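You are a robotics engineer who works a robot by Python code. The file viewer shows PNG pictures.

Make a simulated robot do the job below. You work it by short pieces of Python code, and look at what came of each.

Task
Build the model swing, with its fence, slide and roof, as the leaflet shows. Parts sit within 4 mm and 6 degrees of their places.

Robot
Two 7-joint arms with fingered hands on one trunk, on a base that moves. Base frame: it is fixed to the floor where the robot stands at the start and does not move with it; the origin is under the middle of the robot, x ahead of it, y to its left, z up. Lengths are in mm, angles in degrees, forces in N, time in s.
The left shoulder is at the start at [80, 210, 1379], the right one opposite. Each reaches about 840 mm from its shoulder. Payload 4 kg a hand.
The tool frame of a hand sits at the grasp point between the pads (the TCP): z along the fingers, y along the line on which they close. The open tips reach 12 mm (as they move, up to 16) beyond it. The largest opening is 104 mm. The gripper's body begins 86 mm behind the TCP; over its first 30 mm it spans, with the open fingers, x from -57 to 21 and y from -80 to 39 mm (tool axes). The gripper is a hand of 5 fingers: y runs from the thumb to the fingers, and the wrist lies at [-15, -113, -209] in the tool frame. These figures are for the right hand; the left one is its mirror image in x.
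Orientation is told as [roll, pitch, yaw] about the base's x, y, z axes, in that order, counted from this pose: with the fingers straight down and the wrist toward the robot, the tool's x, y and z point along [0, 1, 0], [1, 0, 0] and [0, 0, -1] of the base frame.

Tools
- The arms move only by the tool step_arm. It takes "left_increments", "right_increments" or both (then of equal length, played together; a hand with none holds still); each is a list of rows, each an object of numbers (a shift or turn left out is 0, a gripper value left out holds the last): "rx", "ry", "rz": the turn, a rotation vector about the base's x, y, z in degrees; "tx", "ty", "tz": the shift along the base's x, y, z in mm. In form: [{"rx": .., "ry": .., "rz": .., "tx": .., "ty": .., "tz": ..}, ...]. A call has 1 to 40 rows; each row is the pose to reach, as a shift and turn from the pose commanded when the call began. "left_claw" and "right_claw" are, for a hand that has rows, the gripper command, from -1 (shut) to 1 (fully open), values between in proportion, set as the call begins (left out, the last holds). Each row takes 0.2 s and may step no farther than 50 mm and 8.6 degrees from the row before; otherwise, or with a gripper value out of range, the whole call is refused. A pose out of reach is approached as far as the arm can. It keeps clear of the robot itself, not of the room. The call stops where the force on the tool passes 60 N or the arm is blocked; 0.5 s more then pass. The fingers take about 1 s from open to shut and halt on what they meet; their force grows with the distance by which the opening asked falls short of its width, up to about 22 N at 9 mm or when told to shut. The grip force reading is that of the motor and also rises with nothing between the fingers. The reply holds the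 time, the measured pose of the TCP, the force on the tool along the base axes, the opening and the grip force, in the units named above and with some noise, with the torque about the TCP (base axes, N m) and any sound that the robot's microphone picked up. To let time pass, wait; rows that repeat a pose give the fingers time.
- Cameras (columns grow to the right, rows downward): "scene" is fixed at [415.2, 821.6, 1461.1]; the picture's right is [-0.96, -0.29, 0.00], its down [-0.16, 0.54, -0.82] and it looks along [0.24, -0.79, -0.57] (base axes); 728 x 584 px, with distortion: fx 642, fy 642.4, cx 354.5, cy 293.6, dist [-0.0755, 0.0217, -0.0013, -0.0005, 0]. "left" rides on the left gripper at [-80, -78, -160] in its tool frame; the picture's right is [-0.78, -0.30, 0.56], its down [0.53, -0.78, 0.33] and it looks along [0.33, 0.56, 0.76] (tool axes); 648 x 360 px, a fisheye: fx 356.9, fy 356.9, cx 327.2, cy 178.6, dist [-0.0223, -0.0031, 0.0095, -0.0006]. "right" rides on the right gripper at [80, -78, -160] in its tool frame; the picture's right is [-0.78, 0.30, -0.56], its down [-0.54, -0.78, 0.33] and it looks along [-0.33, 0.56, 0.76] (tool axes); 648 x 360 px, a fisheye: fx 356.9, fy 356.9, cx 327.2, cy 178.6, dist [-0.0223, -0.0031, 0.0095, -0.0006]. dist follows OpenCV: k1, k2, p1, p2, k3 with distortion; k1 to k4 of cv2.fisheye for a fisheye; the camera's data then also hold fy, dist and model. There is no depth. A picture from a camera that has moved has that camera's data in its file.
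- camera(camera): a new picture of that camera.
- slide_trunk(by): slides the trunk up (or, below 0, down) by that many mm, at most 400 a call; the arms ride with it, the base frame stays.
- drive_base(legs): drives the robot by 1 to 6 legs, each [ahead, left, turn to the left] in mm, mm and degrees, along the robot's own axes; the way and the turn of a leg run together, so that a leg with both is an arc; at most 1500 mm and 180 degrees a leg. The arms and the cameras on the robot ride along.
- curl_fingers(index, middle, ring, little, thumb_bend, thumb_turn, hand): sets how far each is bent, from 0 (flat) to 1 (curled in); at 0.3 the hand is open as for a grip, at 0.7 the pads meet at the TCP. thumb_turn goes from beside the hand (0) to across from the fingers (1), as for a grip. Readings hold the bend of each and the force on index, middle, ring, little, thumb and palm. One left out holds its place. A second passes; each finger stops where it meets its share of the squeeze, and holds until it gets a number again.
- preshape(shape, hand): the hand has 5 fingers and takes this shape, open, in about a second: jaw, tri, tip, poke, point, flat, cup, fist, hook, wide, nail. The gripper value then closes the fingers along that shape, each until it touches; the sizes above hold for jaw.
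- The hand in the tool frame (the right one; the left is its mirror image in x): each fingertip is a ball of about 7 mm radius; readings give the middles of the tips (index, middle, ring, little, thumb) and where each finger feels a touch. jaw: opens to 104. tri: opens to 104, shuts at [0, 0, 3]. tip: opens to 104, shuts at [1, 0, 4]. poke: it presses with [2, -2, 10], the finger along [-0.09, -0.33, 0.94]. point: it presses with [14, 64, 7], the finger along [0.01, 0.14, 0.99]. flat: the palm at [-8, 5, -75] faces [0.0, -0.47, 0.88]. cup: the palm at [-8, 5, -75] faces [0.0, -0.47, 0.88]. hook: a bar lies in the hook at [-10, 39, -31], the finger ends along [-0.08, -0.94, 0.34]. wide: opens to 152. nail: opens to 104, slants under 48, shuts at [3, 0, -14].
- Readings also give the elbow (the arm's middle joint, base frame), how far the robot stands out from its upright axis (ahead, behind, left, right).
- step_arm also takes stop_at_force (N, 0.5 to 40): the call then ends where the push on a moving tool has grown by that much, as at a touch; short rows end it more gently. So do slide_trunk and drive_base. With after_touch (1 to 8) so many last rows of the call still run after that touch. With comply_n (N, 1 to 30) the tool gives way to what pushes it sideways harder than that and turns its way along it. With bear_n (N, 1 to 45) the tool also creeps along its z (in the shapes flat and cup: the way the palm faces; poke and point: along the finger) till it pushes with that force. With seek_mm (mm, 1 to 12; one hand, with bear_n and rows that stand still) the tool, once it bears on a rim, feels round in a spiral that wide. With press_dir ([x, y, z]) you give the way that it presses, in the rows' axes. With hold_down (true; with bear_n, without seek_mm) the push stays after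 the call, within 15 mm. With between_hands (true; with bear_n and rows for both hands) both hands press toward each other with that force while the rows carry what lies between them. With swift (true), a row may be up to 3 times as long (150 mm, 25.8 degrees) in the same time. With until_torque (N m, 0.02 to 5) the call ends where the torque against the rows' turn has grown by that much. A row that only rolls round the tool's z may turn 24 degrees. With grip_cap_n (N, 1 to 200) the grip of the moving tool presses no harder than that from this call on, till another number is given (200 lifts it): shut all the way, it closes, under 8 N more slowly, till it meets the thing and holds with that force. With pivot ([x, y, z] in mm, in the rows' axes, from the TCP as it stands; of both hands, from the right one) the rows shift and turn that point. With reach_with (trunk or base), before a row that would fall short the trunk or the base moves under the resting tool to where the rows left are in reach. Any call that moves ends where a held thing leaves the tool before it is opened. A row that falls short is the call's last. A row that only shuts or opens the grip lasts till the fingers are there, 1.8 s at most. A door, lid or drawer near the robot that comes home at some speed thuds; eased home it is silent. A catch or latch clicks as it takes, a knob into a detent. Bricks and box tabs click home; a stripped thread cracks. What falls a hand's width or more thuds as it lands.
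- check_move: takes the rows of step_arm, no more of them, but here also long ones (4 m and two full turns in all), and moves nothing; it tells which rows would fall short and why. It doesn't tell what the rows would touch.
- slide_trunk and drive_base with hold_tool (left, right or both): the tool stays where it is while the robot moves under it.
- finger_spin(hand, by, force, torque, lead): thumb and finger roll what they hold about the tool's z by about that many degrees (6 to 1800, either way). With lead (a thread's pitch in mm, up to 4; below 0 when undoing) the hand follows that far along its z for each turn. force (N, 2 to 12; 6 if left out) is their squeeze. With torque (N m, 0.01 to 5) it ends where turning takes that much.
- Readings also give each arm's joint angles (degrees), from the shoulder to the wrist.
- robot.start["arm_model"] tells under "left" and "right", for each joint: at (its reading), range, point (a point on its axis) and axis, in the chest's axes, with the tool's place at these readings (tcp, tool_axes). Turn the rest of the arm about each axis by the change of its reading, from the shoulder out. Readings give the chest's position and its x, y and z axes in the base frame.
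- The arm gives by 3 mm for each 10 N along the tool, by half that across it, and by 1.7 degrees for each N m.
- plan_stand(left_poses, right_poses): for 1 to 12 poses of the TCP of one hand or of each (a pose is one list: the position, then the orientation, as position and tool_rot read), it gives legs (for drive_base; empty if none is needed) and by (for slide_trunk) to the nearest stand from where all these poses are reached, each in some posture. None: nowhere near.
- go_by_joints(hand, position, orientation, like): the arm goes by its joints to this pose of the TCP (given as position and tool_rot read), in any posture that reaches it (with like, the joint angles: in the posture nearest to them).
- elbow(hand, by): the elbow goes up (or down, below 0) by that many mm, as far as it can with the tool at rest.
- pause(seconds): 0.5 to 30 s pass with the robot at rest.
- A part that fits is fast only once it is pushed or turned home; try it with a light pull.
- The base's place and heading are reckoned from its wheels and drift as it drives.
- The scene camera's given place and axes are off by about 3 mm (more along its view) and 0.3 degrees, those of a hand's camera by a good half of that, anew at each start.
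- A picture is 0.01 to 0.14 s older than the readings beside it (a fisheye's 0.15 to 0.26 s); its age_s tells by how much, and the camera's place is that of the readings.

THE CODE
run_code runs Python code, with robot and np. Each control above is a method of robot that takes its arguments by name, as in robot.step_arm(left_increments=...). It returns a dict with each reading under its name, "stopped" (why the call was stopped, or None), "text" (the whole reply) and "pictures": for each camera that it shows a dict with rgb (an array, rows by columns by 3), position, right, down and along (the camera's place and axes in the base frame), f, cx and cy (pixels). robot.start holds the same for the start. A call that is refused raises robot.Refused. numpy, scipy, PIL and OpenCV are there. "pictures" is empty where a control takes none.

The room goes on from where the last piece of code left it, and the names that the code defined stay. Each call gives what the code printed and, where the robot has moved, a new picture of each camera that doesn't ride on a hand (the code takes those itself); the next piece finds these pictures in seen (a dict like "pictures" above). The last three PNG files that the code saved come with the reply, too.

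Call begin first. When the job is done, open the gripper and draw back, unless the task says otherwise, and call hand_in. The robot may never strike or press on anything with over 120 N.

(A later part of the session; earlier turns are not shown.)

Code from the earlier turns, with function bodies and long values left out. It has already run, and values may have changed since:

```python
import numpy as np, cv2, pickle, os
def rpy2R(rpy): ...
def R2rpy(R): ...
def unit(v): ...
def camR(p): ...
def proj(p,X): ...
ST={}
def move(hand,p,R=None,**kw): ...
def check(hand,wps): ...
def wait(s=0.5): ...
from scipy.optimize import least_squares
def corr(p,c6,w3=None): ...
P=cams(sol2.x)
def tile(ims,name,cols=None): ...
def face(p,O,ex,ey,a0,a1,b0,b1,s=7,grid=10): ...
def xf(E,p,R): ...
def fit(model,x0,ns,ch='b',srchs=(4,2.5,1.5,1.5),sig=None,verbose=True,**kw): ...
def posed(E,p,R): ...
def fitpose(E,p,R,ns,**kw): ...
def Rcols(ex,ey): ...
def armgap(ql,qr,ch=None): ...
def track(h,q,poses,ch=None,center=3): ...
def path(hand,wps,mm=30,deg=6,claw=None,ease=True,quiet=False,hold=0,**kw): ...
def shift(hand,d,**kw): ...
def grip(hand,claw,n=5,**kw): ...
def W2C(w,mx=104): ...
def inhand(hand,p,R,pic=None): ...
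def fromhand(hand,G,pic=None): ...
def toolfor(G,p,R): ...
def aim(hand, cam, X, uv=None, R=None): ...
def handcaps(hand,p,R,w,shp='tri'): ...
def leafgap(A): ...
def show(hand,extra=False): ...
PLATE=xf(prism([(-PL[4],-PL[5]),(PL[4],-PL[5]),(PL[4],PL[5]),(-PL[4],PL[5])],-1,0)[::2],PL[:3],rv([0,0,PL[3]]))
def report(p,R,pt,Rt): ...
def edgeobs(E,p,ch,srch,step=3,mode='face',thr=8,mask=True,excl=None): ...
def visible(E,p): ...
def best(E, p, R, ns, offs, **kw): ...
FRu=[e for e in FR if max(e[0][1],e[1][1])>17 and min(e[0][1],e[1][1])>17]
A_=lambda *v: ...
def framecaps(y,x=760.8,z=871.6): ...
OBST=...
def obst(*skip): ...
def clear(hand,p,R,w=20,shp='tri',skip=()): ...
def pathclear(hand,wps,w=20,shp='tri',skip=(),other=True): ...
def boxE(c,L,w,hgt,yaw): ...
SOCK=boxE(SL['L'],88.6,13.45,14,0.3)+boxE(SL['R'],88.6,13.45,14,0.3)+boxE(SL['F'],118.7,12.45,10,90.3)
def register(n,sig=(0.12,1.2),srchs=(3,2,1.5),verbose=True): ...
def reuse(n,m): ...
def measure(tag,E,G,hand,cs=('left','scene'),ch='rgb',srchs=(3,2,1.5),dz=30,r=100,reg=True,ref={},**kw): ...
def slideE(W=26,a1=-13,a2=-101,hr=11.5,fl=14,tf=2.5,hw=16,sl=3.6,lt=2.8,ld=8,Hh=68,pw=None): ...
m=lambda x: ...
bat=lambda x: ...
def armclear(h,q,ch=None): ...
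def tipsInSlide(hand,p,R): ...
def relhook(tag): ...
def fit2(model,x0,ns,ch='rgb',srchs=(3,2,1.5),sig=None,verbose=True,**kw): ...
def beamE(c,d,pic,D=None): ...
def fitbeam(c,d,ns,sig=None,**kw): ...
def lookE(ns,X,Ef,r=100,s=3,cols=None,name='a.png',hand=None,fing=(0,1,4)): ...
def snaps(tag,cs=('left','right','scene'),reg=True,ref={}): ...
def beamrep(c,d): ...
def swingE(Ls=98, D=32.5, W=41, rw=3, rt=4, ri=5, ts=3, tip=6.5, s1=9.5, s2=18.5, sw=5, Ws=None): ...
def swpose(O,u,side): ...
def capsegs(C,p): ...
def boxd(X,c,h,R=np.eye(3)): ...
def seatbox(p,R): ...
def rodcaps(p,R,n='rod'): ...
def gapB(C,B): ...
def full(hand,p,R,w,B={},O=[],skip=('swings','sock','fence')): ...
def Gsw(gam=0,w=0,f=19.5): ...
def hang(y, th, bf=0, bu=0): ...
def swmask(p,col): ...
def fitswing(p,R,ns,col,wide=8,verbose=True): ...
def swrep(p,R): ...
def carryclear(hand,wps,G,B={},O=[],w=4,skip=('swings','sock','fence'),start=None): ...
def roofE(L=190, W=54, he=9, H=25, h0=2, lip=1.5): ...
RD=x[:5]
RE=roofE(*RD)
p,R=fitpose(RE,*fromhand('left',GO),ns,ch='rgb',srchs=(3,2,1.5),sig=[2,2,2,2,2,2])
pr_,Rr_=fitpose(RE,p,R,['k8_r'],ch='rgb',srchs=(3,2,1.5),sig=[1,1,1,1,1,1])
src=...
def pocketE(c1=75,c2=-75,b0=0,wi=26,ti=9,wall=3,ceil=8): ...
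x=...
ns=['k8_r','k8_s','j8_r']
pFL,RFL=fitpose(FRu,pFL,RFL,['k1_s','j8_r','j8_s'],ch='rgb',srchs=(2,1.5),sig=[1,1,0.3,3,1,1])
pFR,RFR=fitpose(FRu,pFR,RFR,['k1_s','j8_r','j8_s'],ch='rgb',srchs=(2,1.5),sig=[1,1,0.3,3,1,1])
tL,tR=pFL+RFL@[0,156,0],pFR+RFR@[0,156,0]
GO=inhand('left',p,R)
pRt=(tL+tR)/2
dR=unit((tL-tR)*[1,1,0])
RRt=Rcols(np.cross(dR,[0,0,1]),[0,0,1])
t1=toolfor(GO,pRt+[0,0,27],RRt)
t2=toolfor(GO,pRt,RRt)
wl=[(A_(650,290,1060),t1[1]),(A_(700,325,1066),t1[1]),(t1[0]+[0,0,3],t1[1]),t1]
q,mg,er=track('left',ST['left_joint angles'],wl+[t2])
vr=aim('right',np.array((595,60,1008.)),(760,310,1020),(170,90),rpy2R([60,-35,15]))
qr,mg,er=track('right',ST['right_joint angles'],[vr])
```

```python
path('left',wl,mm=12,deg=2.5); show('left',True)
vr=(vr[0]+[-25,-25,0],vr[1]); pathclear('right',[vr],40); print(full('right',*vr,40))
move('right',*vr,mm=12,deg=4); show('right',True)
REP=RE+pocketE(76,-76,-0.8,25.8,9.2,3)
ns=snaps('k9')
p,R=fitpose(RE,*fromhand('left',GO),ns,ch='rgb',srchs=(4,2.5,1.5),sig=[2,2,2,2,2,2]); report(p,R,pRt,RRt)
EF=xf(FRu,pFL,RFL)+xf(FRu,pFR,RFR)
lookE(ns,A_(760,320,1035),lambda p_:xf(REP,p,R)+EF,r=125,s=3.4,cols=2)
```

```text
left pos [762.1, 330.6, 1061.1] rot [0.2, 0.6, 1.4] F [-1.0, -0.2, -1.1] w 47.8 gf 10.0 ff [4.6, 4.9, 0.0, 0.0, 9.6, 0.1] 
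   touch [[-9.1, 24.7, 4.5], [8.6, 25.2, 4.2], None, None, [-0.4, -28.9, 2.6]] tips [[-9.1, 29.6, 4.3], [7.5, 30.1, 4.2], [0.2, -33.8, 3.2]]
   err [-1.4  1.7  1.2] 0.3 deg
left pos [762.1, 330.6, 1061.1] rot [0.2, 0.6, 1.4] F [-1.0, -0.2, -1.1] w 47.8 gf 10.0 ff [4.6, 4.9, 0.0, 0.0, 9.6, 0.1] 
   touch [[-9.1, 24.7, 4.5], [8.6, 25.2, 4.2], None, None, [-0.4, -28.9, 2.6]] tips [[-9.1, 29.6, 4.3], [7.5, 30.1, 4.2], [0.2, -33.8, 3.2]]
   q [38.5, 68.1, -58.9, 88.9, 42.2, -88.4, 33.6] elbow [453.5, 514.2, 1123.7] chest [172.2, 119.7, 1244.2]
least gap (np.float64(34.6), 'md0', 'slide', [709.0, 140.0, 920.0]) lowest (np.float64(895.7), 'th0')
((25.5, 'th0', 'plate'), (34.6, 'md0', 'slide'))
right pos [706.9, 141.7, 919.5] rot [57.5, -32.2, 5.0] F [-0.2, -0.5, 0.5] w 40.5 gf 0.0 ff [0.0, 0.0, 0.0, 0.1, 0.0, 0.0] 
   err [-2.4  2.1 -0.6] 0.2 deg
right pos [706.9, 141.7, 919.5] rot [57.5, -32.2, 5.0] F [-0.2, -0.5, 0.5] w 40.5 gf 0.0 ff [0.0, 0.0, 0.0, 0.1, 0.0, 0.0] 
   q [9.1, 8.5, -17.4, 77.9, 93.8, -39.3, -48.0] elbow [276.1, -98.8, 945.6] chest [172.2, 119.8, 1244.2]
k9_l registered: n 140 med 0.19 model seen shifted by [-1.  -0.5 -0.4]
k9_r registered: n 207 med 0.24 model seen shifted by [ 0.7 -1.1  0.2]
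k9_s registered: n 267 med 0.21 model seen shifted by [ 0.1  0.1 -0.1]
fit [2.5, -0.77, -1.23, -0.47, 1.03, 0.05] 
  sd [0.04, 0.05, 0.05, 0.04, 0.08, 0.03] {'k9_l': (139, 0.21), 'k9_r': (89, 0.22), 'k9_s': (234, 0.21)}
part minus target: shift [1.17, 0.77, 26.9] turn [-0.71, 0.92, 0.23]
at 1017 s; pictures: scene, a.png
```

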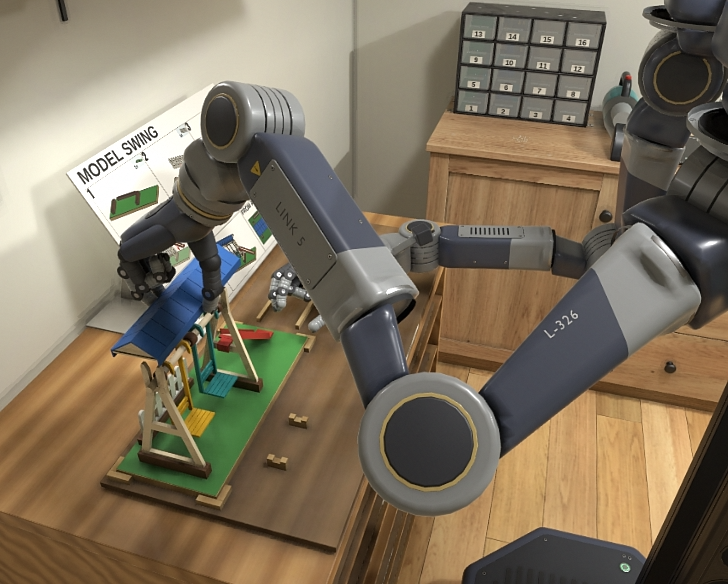

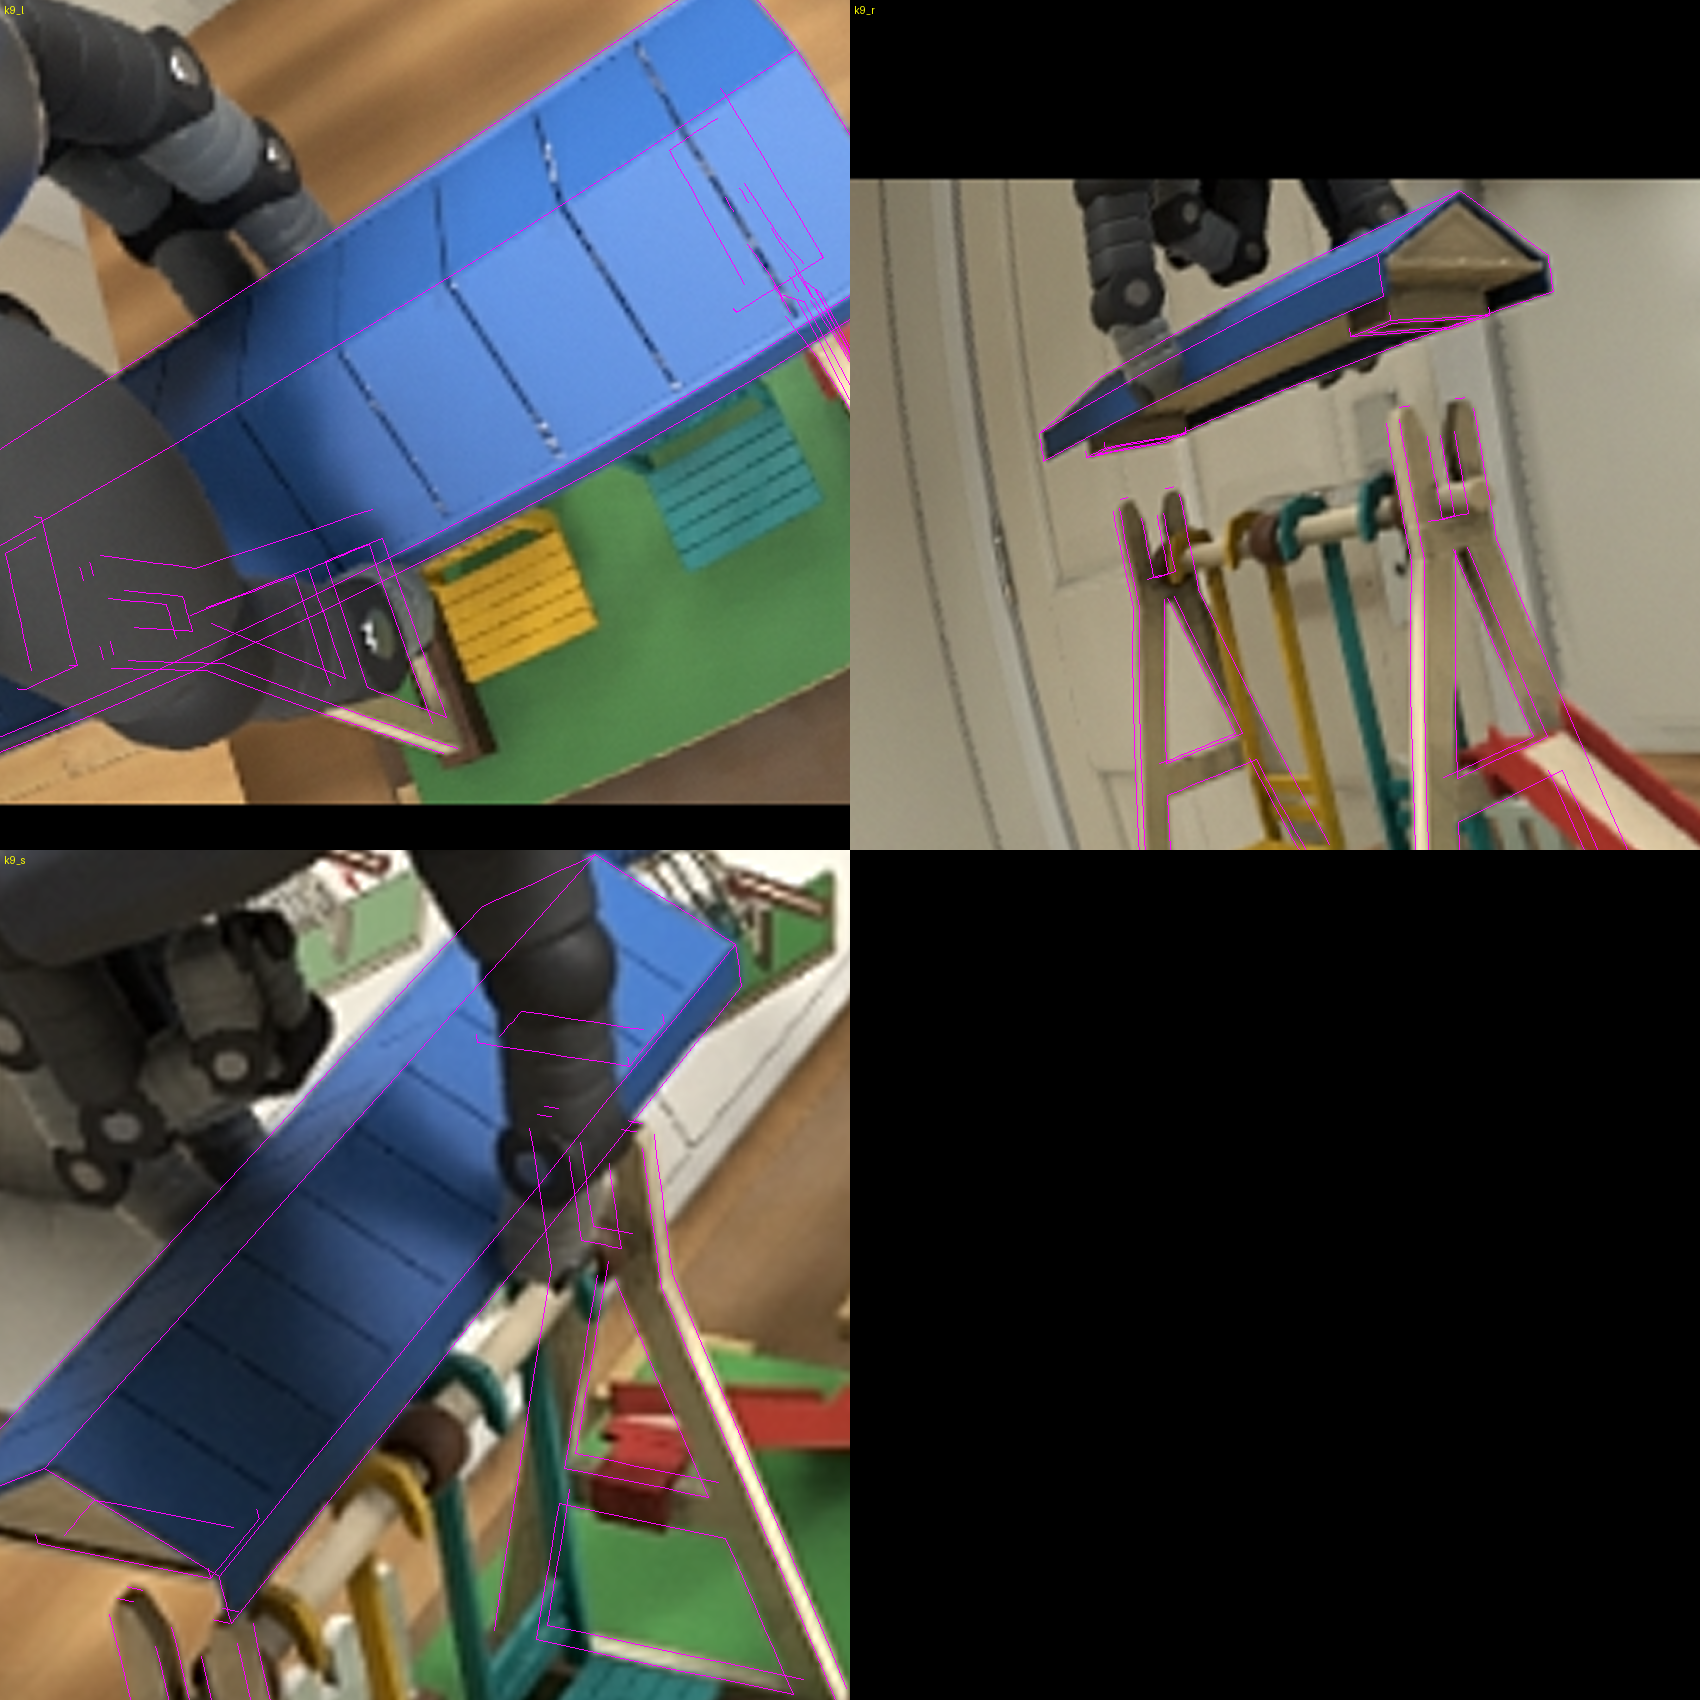

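```python
def roofrep(p,R):
    print('pocket L - tip',(p+R@[0,-0.5,-75]-tL).round(1),'pocket R - tip',(p+R@[0,-0.5,75]-tR).round(1)); report(p,R,pRt,RRt)
GO=inhand('left',p,R)
r=move('left',*toolfor(GO,pRt+[0,0,12.5],RRt),mm=2.5,deg=0.3,stop_at_force=2)
ns=snaps('k10',ref={'right':'k9_r','scene':'k9_s'})
p,R=fitpose(RE,*fromhand('left',GO),ns,ch='rgb',srchs=(4,2.5,1.5),sig=[2,2,2,2,2,2]); roofrep(p,R)
lookE(['k10_r'],A_(760,305,1030),lambda p_:xf(REP,p,R)+EF,r=85,s=9)
```

```text
left pos [761.1, 328.4, 1046.5] rot [0.8, -0.2, 0.9] F [0.1, -0.3, -0.3] w 47.8 gf 10.5 ff [4.7, 4.8, 0.0, 0.0, 9.7, 0.0] 
   touch [[-9.2, 24.7, 4.0], [8.2, 25.2, 3.0], None, None, [-0.4, -28.8, 2.7]] tips [[-9.1, 29.6, 4.3], [7.5, 30.1, 4.2], [0.2, -33.8, 3.2]]
   err [ 0.4 -1.2 -0.1] 0.3 deg
k10_l registered: n 136 med 0.15 model seen shifted by [-0.5 -0.5  0.3]
fit [-2.35, 2.26, 1.25, 0.43, 0.74, 0.3] 
  sd [0.08, 0.05, 0.1, 0.07, 0.08, 0.06] {'k10_l': (138, 0.12), 'k10_r': (72, 0.46), 'k10_s': (234, 0.28)}
pocket L - tip [-1.9  1.   5.4] pocket R - tip [-1.9  1.2  5.1]
part minus target: shift [-1.88, 1.08, 13.86] turn [0.34, 0.87, 0.03]
at 1020 s; pictures: scene, a.png
```

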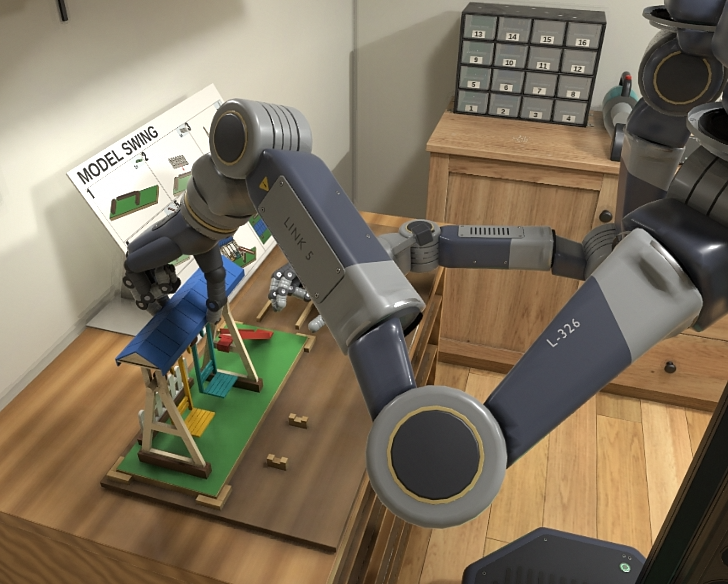

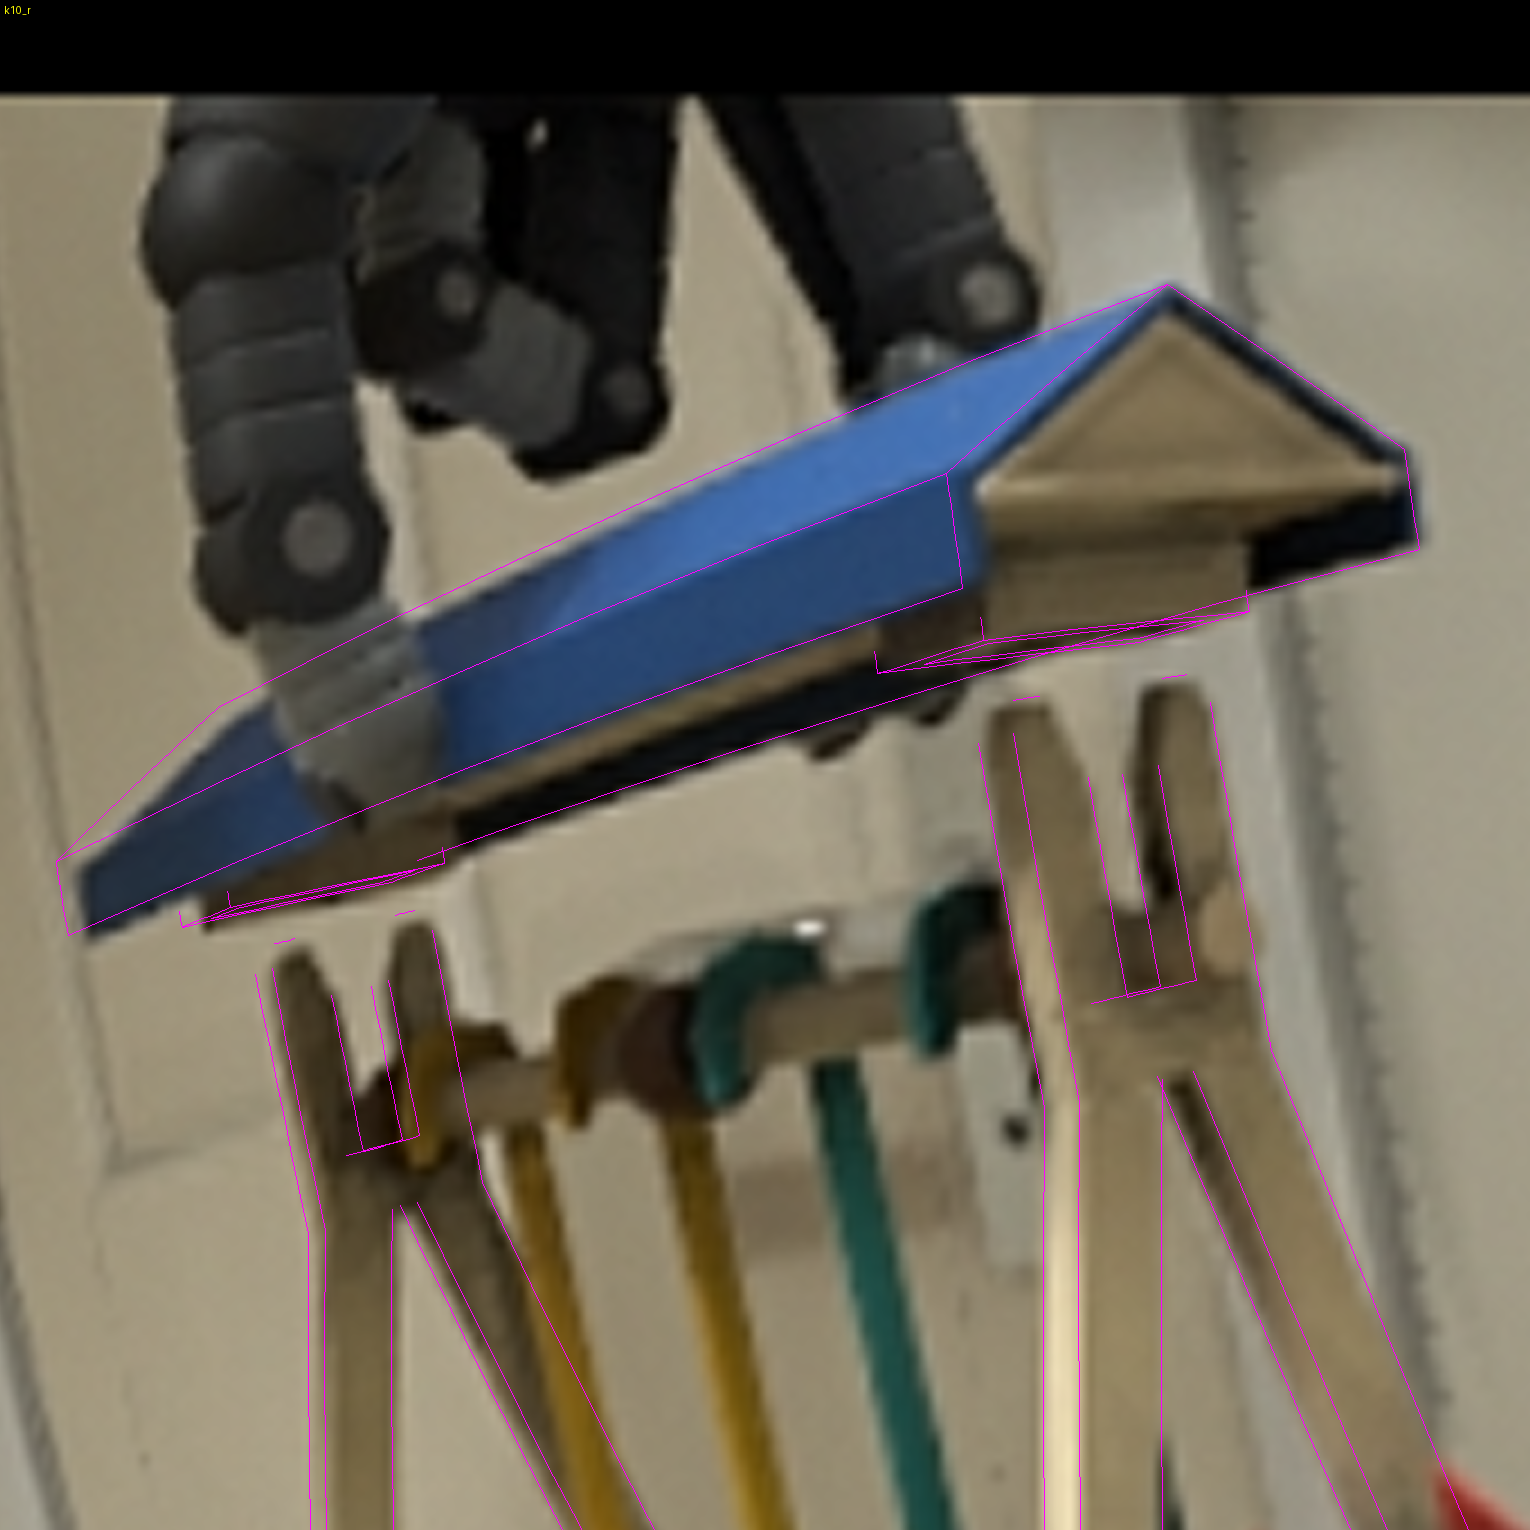

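```python
src='''
def register2(n,EE,sig=(0.2,2.0),srchs=(3,2,1.5),verbose=True):
    p0=P[n].get('orig',P[n]); x=np.zeros(6); sg=np.array([sig[0]]*3+[sig[1]]*3)
    if p0['cam']=='scene': sg=np.array([0.05,0.05,0.02,0.05,0.05,0.02])
    for srch in srchs:
        p=corr(p0,x); X=[];U=[];N=[]
        for E,ch,thr in [(PLATE,'green',25),(SOCK,'rgb',8),(EE,'rgb',8)]:
            for k,f,u,nn in edgeobs(E,p,ch,srch,step=4,mode='all',thr=thr): X.append(E[k][0]+(E[k][1]-E[k][0])*f); U.append(u); N.append(nn)
        X,U,N=map(np.array,(X,U,N)); f=lambda x:((proj(corr(p0,x),X)-U)*N).sum(1)
        s=least_squares(lambda x:np.r_[f(x)*0.5,x/sg*0.15],x,loss='cauchy',f_scale=max(0.2,srch/8)); x=s.x
    q=corr(p0,x); q['orig']=p0; P[n]=q; c=np.array([761,330,1020.]); d=(c-q['position'])@camR(q).T@camR(p0)+p0['position']-c
    if verbose: print(n,'registered: n',len(X),'med %.2f'%np.median(abs(f(x))),'model seen shifted by',d.round(1),x.round(2).tolist())
'''
open('lib27.py','w').write(src); exec(src)
for n in ns: register2(n,EF)
p,R=fitpose(RE,p,R,ns,ch='rgb',srchs=(4,2.5,1.5),sig=[2,2,2,2,2,2]); roofrep(p,R)
p_,R_=fitpose(RE,p,R,ns[1:],ch='rgb',srchs=(3,2,1.5),sig=[2,2,2,2,2,2]); roofrep(p_,R_)
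lookE(['k10_r'],A_(760,305,1030),lambda q_:xf(REP,p_,R_)+EF,r=85,s=9)
lookE(['k10_s'],A_(760,330,1030),lambda q_:xf(RE,p_,R_)+EF,r=150,s=3.5,name='b.png')
```

```text
k10_l registered: n 183 med 0.17 model seen shifted by [-0.  -0.4  0.7] [-0.15, 0.1, 0.1, 0.4, 1.01, 0.53]
k10_r registered: n 602 med 0.31 model seen shifted by [ 0.3 -0.7 -0.7] [0.18, 0.06, -0.17, -0.78, -1.11, -0.24]
k10_s registered: n 680 med 0.15 model seen shifted by [ 0.1  0.1 -0.1] [0.02, -0.02, -0.12, -0.0, -0.01, -0.0]
fit [-0.85, 0.05, 0.67, 0.29, 0.16, 0.07] 
  sd [0.07, 0.05, 0.1, 0.07, 0.11, 0.06] {'k10_l': (133, 0.2), 'k10_r': (70, 0.57), 'k10_s': (226, 0.38)}
pocket L - tip [-2.9  1.   6.5] pocket R - tip [-2.6  1.2  5.4]
part minus target: shift [-2.73, 1.13, 14.53] turn [0.62, 1.03, 0.1]
fit [1.02, -0.18, -0.58, -0.54, -0.11, -0.17] 
  sd [0.06, 0.13, 0.08, 0.05, 0.11, 0.05] {'k10_r': (70, 0.28), 'k10_s': (234, 0.14)}
pocket L - tip [-1.6  0.9  5.2] pocket R - tip [-1.8  1.   5.5]
part minus target: shift [-1.7, 0.95, 13.95] turn [0.08, 0.93, -0.07]
at 1020 s; pictures: a.png, b.png
```

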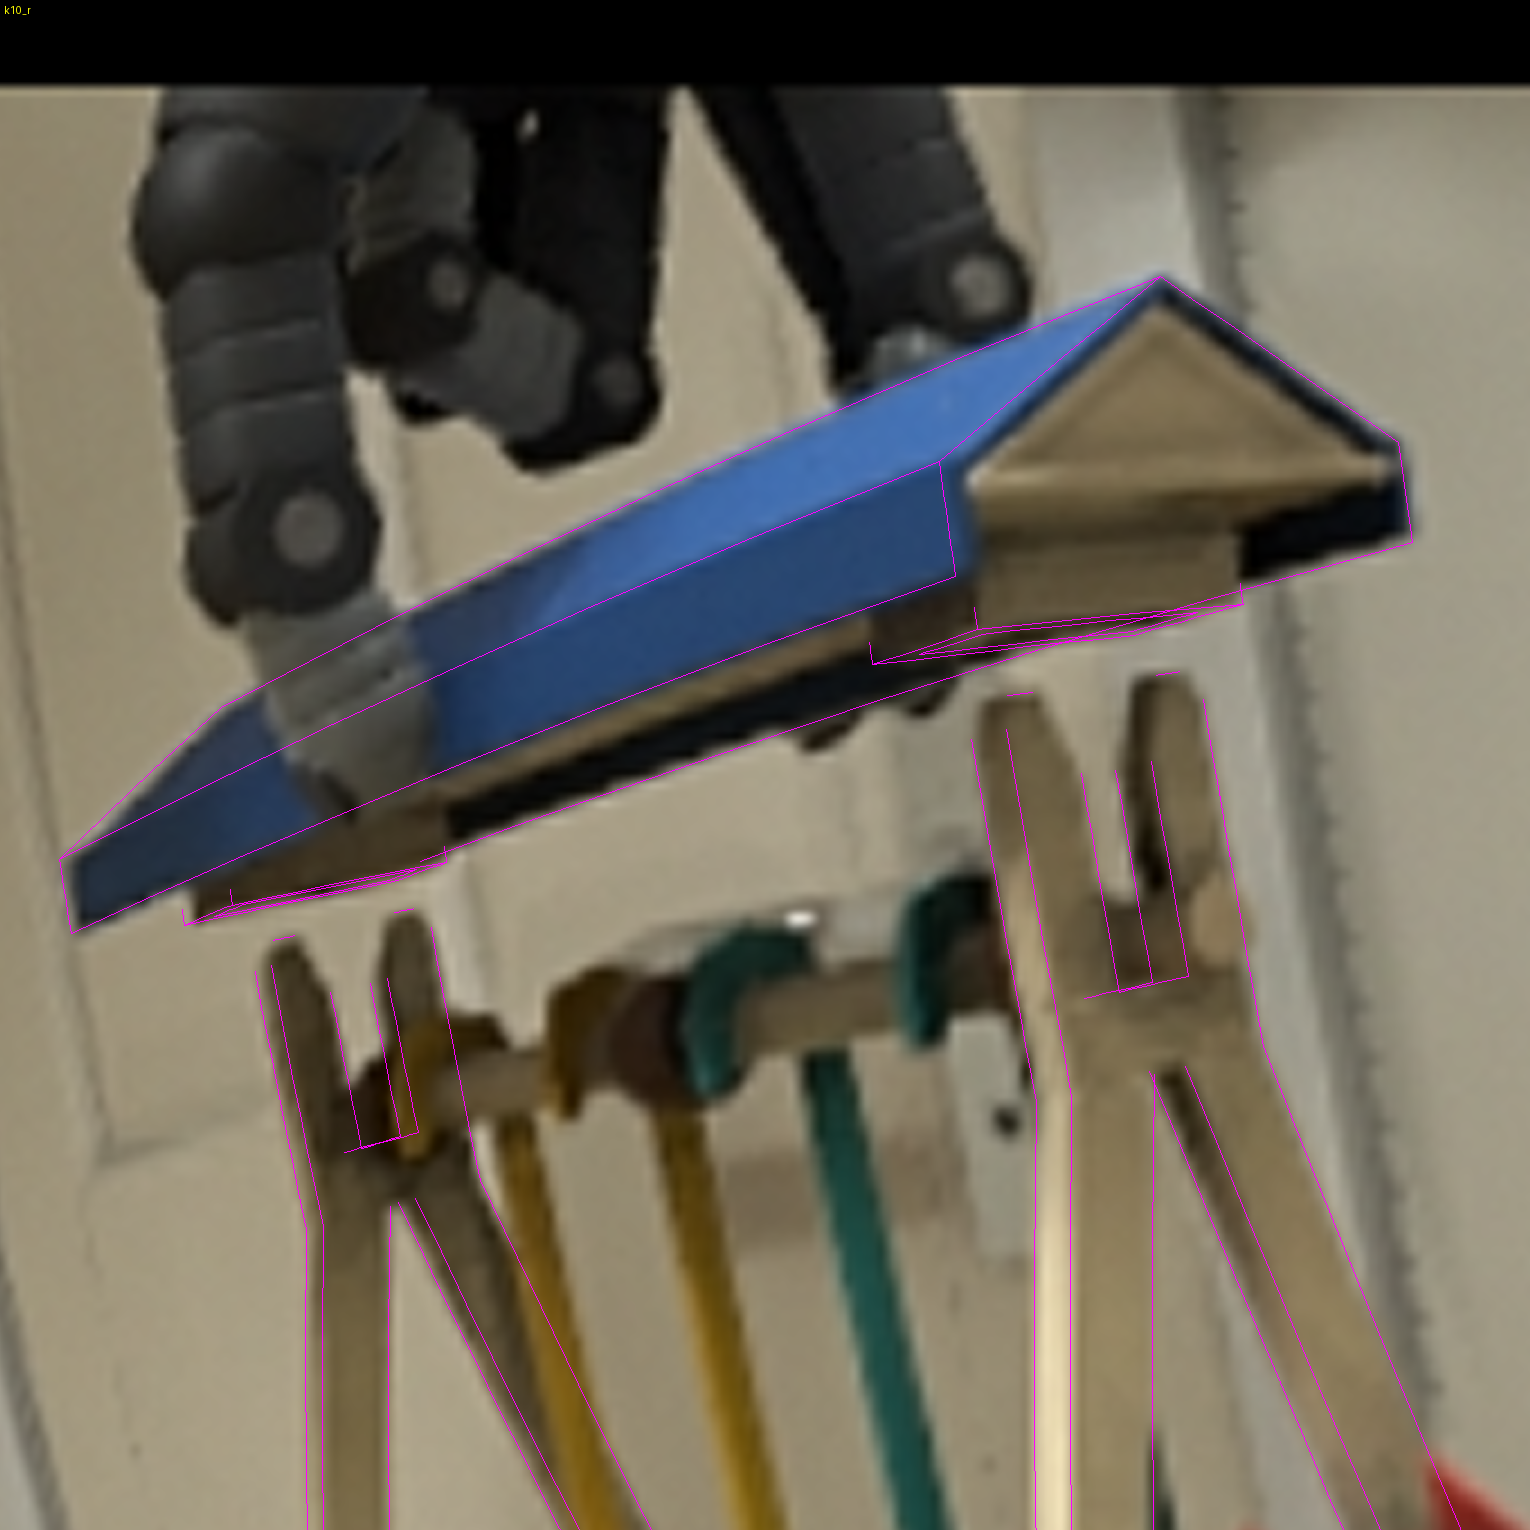

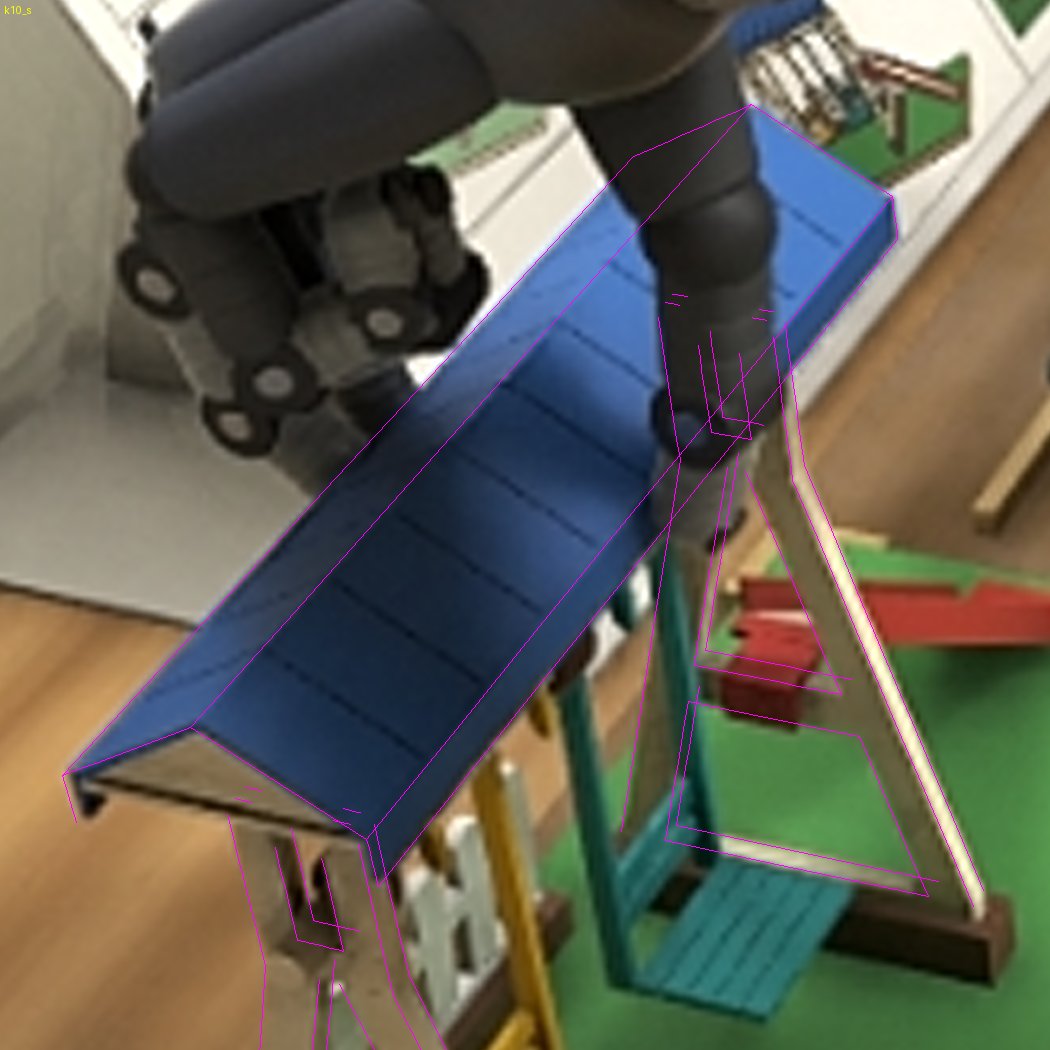

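```python
p,R=p_,R_; GO=inhand('left',p,R)
def roofmeas(tag):
    ns=snaps(tag,('right','scene'),reg=False)
    for n in ns: register2(n,EF,verbose=False)
    p,R=fitpose(RE,*fromhand('left',GO),ns,ch='rgb',srchs=(4,2.5,1.5),sig=[2,2,2,2,2,2]); roofrep(p,R); print(ST['left_mean force'])
    lookE([tag+'_r'],A_(760,305,1025),lambda q_:xf(REP,p,R)+EF,r=85,s=7); return p,R
r=move('left',*toolfor(GO,pRt+[0,0,11],RRt),mm=0.8,deg=0.2,stop_at_force=2)
p,R=roofmeas('k11')
```

```text
left pos [762.9, 329.5, 1044.3] rot [0.6, -1.1, 1.0] F [-1.0, -0.3, -0.1] w 47.8 gf 9.8 ff [4.8, 4.9, 0.1, 0.0, 9.7, 0.0] 
   touch [[-8.5, 24.9, 3.8], [8.0, 24.6, 3.5], None, None, [0.0, -28.5, 2.5]] tips [[-9.1, 29.6, 4.3], [7.5, 30.1, 4.2], [0.2, -33.8, 3.2]]
   err [0.2 2.  0.5] 0.1 deg
fit [0.4, -1.34, 0.04, -0.07, -0.23, -0.02] 
  sd [0.07, 0.14, 0.08, 0.05, 0.11, 0.05] {'k11_r': (71, 0.26), 'k11_s': (226, 0.13)}
pocket L - tip [0.6 0.5 2.3] pocket R - tip [0.3 0.7 3.3]
part minus target: shift [0.47, 0.57, 11.35] turn [-0.17, -0.1, -0.1]
[0.2, -0.06, -0.52]
at 1022 s; pictures: scene, a.png
```

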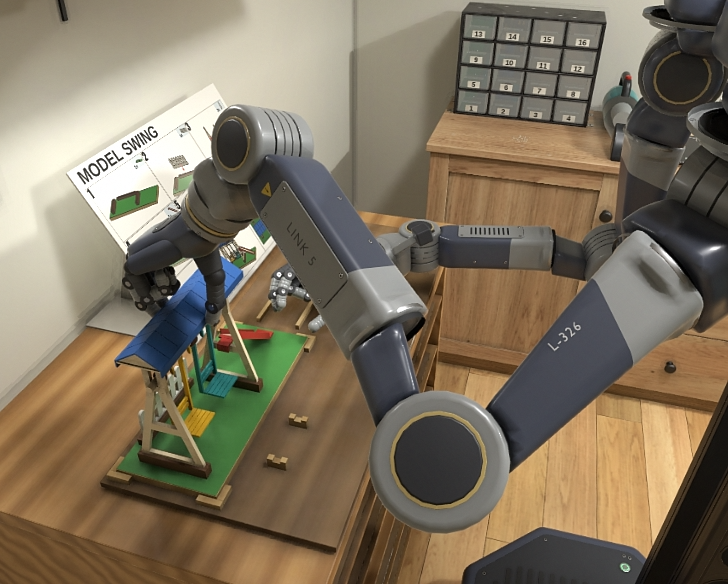

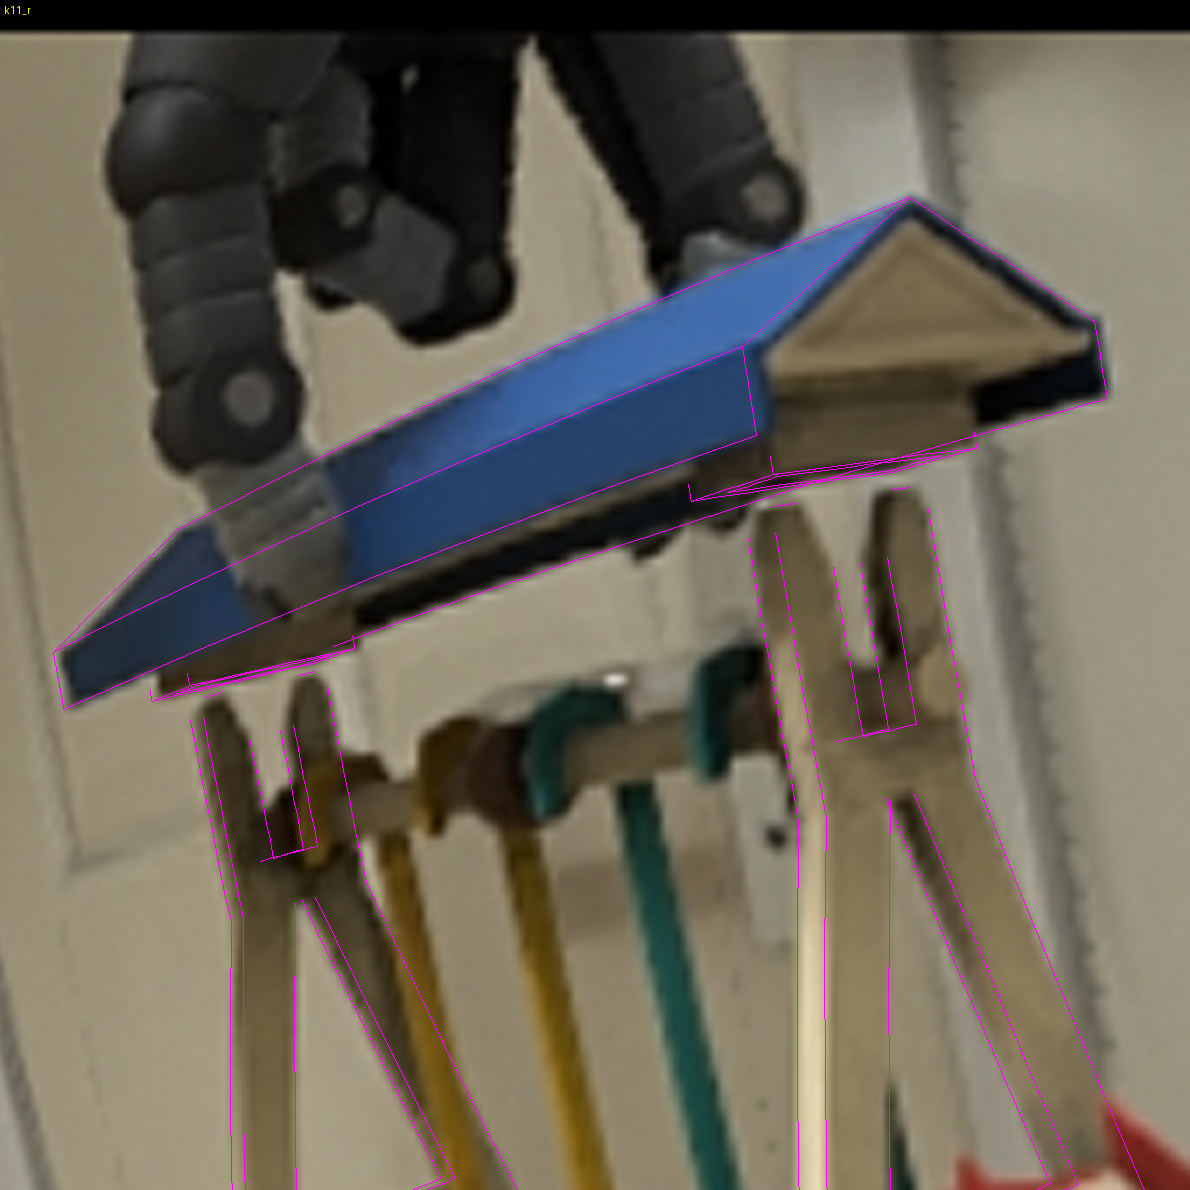

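```python
GO=inhand('left',p,R)
tg=toolfor(GO,pRt+[0,0,-1.5],RRt)
r=move('left',tg[0],None,mm=0.8,ease=False,stop_at_force=2.2)
p,R=roofmeas('k12')
```

```text
left pos [763.5, 330.2, 1032.4] rot [0.6, -1.1, 1.0] F [-0.2, 0.4, 1.0] w 47.8 gf 9.9 ff [4.7, 5.1, 0.0, 0.0, 9.7, 0.0] 
   touch [[-9.7, 25.3, 3.6], [8.2, 25.3, 3.9], None, None, [0.0, -29.3, 3.0]] tips [[-9.1, 29.6, 4.3], [7.5, 30.1, 4.2], [0.2, -33.8, 3.2]]
   err [1.1 1.4 1.2] 0.1 deg
fit [-0.96, -1.88, 0.18, 0.22, 0.25, -0.12] 
  sd [0.06, 0.13, 0.04, 0.04, 0.11, 0.05] {'k12_r': (123, 0.21), 'k12_s': (217, 0.13)}
pocket L - tip [ 0.3 -0.7 -9.1] pocket R - tip [-0.  -0.5 -8.6]
part minus target: shift [0.11, -0.62, -0.28] turn [0.05, 0.15, -0.11]
[0.28, -0.04, 1.76]
at 1026 s; pictures: scene, a.png
```

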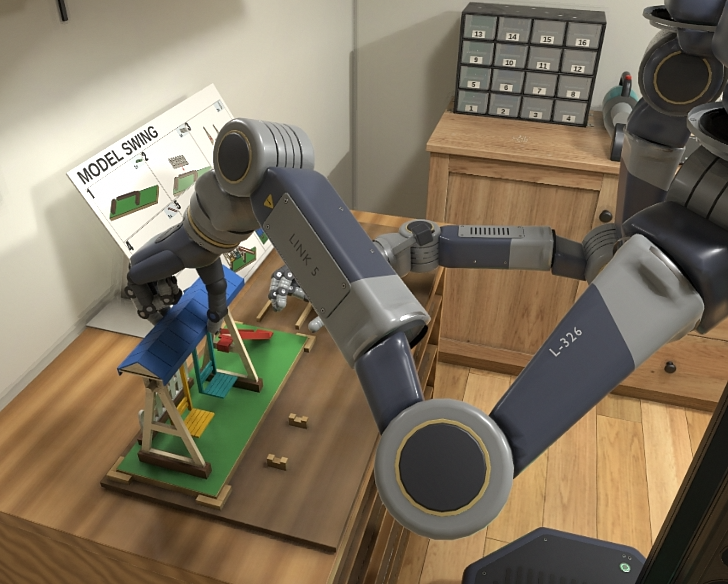

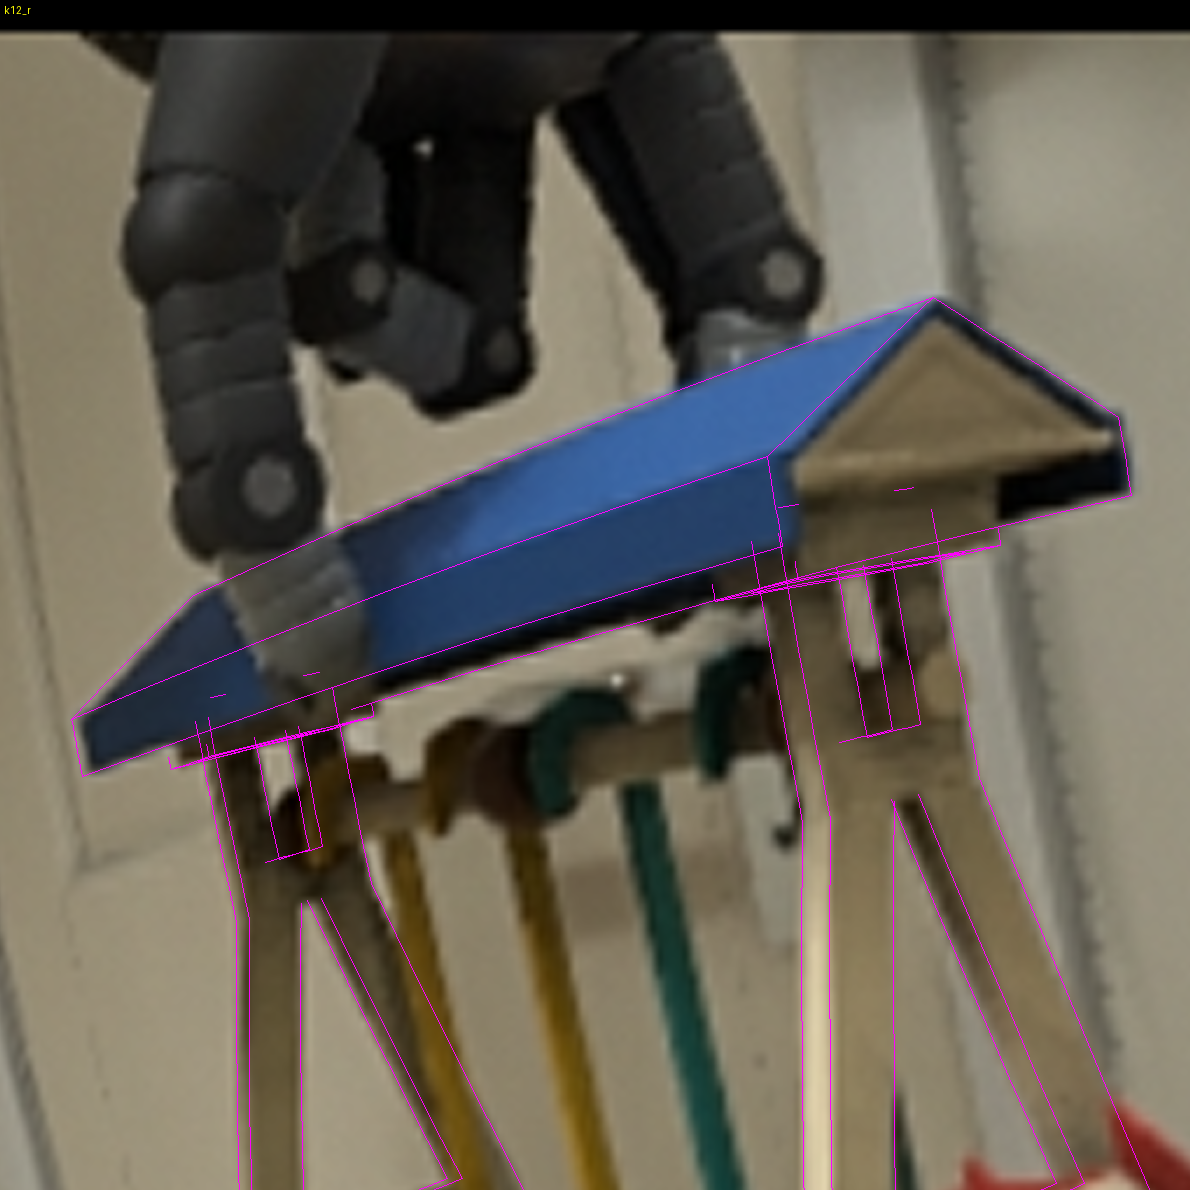

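```python
grip('left',W2C(56),4); grip('left',W2C(72),4)
shift('left',[0,0,45],mm=8,stop_at_force=2.5)
move('left',[650,400,1085],[0,-12,0],mm=20); show('left',True)
wait(2)
ns=snaps('k13',reg=False)
for n in ns: register2(n,EF)
pRf,RRf=fitpose(RE,p,R,ns,ch='rgb',srchs=(3,2,1.5),sig=[2,2,2,2,2,2]); roofrep(pRf,RRf)
lookE(ns,A_(760,320,975),lambda q_:xf(RE,pRf,RRf),r=150,s=2.1)
OBST['roof']=[(A_(760+s_,236,z_),A_(760+s_,425,z_),7,'roof') for s_,z_ in((-22,1026),(-11,1033),(0,1041),(11,1033),(22,1026))]
```

```text
left pos [762.8, 328.8, 1032.0] rot [0.6, -1.0, 0.9] F [0.1, -0.8, -0.7] w 55.2 gf 0.1 ff [0.0, 0.0, 0.0, 0.0, 0.1, 0.0] 
left pos [762.8, 328.8, 1032.0] rot [0.6, -1.0, 0.9] F [0.2, -0.2, 0.4] w 70.6 gf 0.0 ff [0.1, 0.0, 0.1, 0.0, 0.1, 0.0] 
left pos [762.3, 328.5, 1077.6] rot [0.5, -1.1, 0.9] F [0.4, -0.4, 0.7] w 70.6 gf 0.0 ff [0.0, 0.0, 0.0, 0.0, 0.0, 0.1] 
   err [-0.3 -0.6  1.1] 0.2 deg
left pos [650.2, 399.3, 1085.2] rot [0.0, -11.8, 0.1] F [0.3, -0.2, 1.4] w 70.6 gf 0.0 ff [0.0, 0.1, 0.1, 0.0, 0.0, 0.0] 
   err [ 0.2 -0.7  0.2] 0.2 deg
left pos [650.2, 399.3, 1085.2] rot [0.0, -11.8, 0.1] F [0.3, -0.2, 1.4] w 70.6 gf 0.0 ff [0.0, 0.1, 0.1, 0.0, 0.0, 0.0] 
   q [67.4, 55.2, -58.9, 121.3, 42.9, -88.5, 26.4] elbow [328.0, 559.7, 1065.5] chest [172.5, 119.6, 1243.9]
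k13_l registered: n 621 med 0.20 model seen shifted by [ 0.5  0.2 -2. ] [0.04, 0.2, -0.08, -0.04, -0.97, -1.96]
k13_r registered: n 585 med 0.32 model seen shifted by [ 0.4 -0.5 -0.7] [0.16, 0.1, -0.17, -0.49, -0.99, -0.23]
k13_s registered: n 621 med 0.17 model seen shifted by [ 0.2  0.2 -0.1] [0.01, -0.02, -0.08, 0.02, -0.02, 0.0]
fit [0.75, -0.53, 0.15, -0.02, 0.5, 0.06] 
  sd [0.05, 0.09, 0.03, 0.03, 0.09, 0.04] {'k13_l': (163, 0.14), 'k13_r': (148, 0.1), 'k13_s': (180, 0.25)}
pocket L - tip [ 0.9 -1.2 -8.9] pocket R - tip [ 0.8 -1.1 -8.5]
part minus target: shift [0.87, -1.14, -0.13] turn [0.03, 0.64, -0.06]
at 1037 s; pictures: scene, a.png
```

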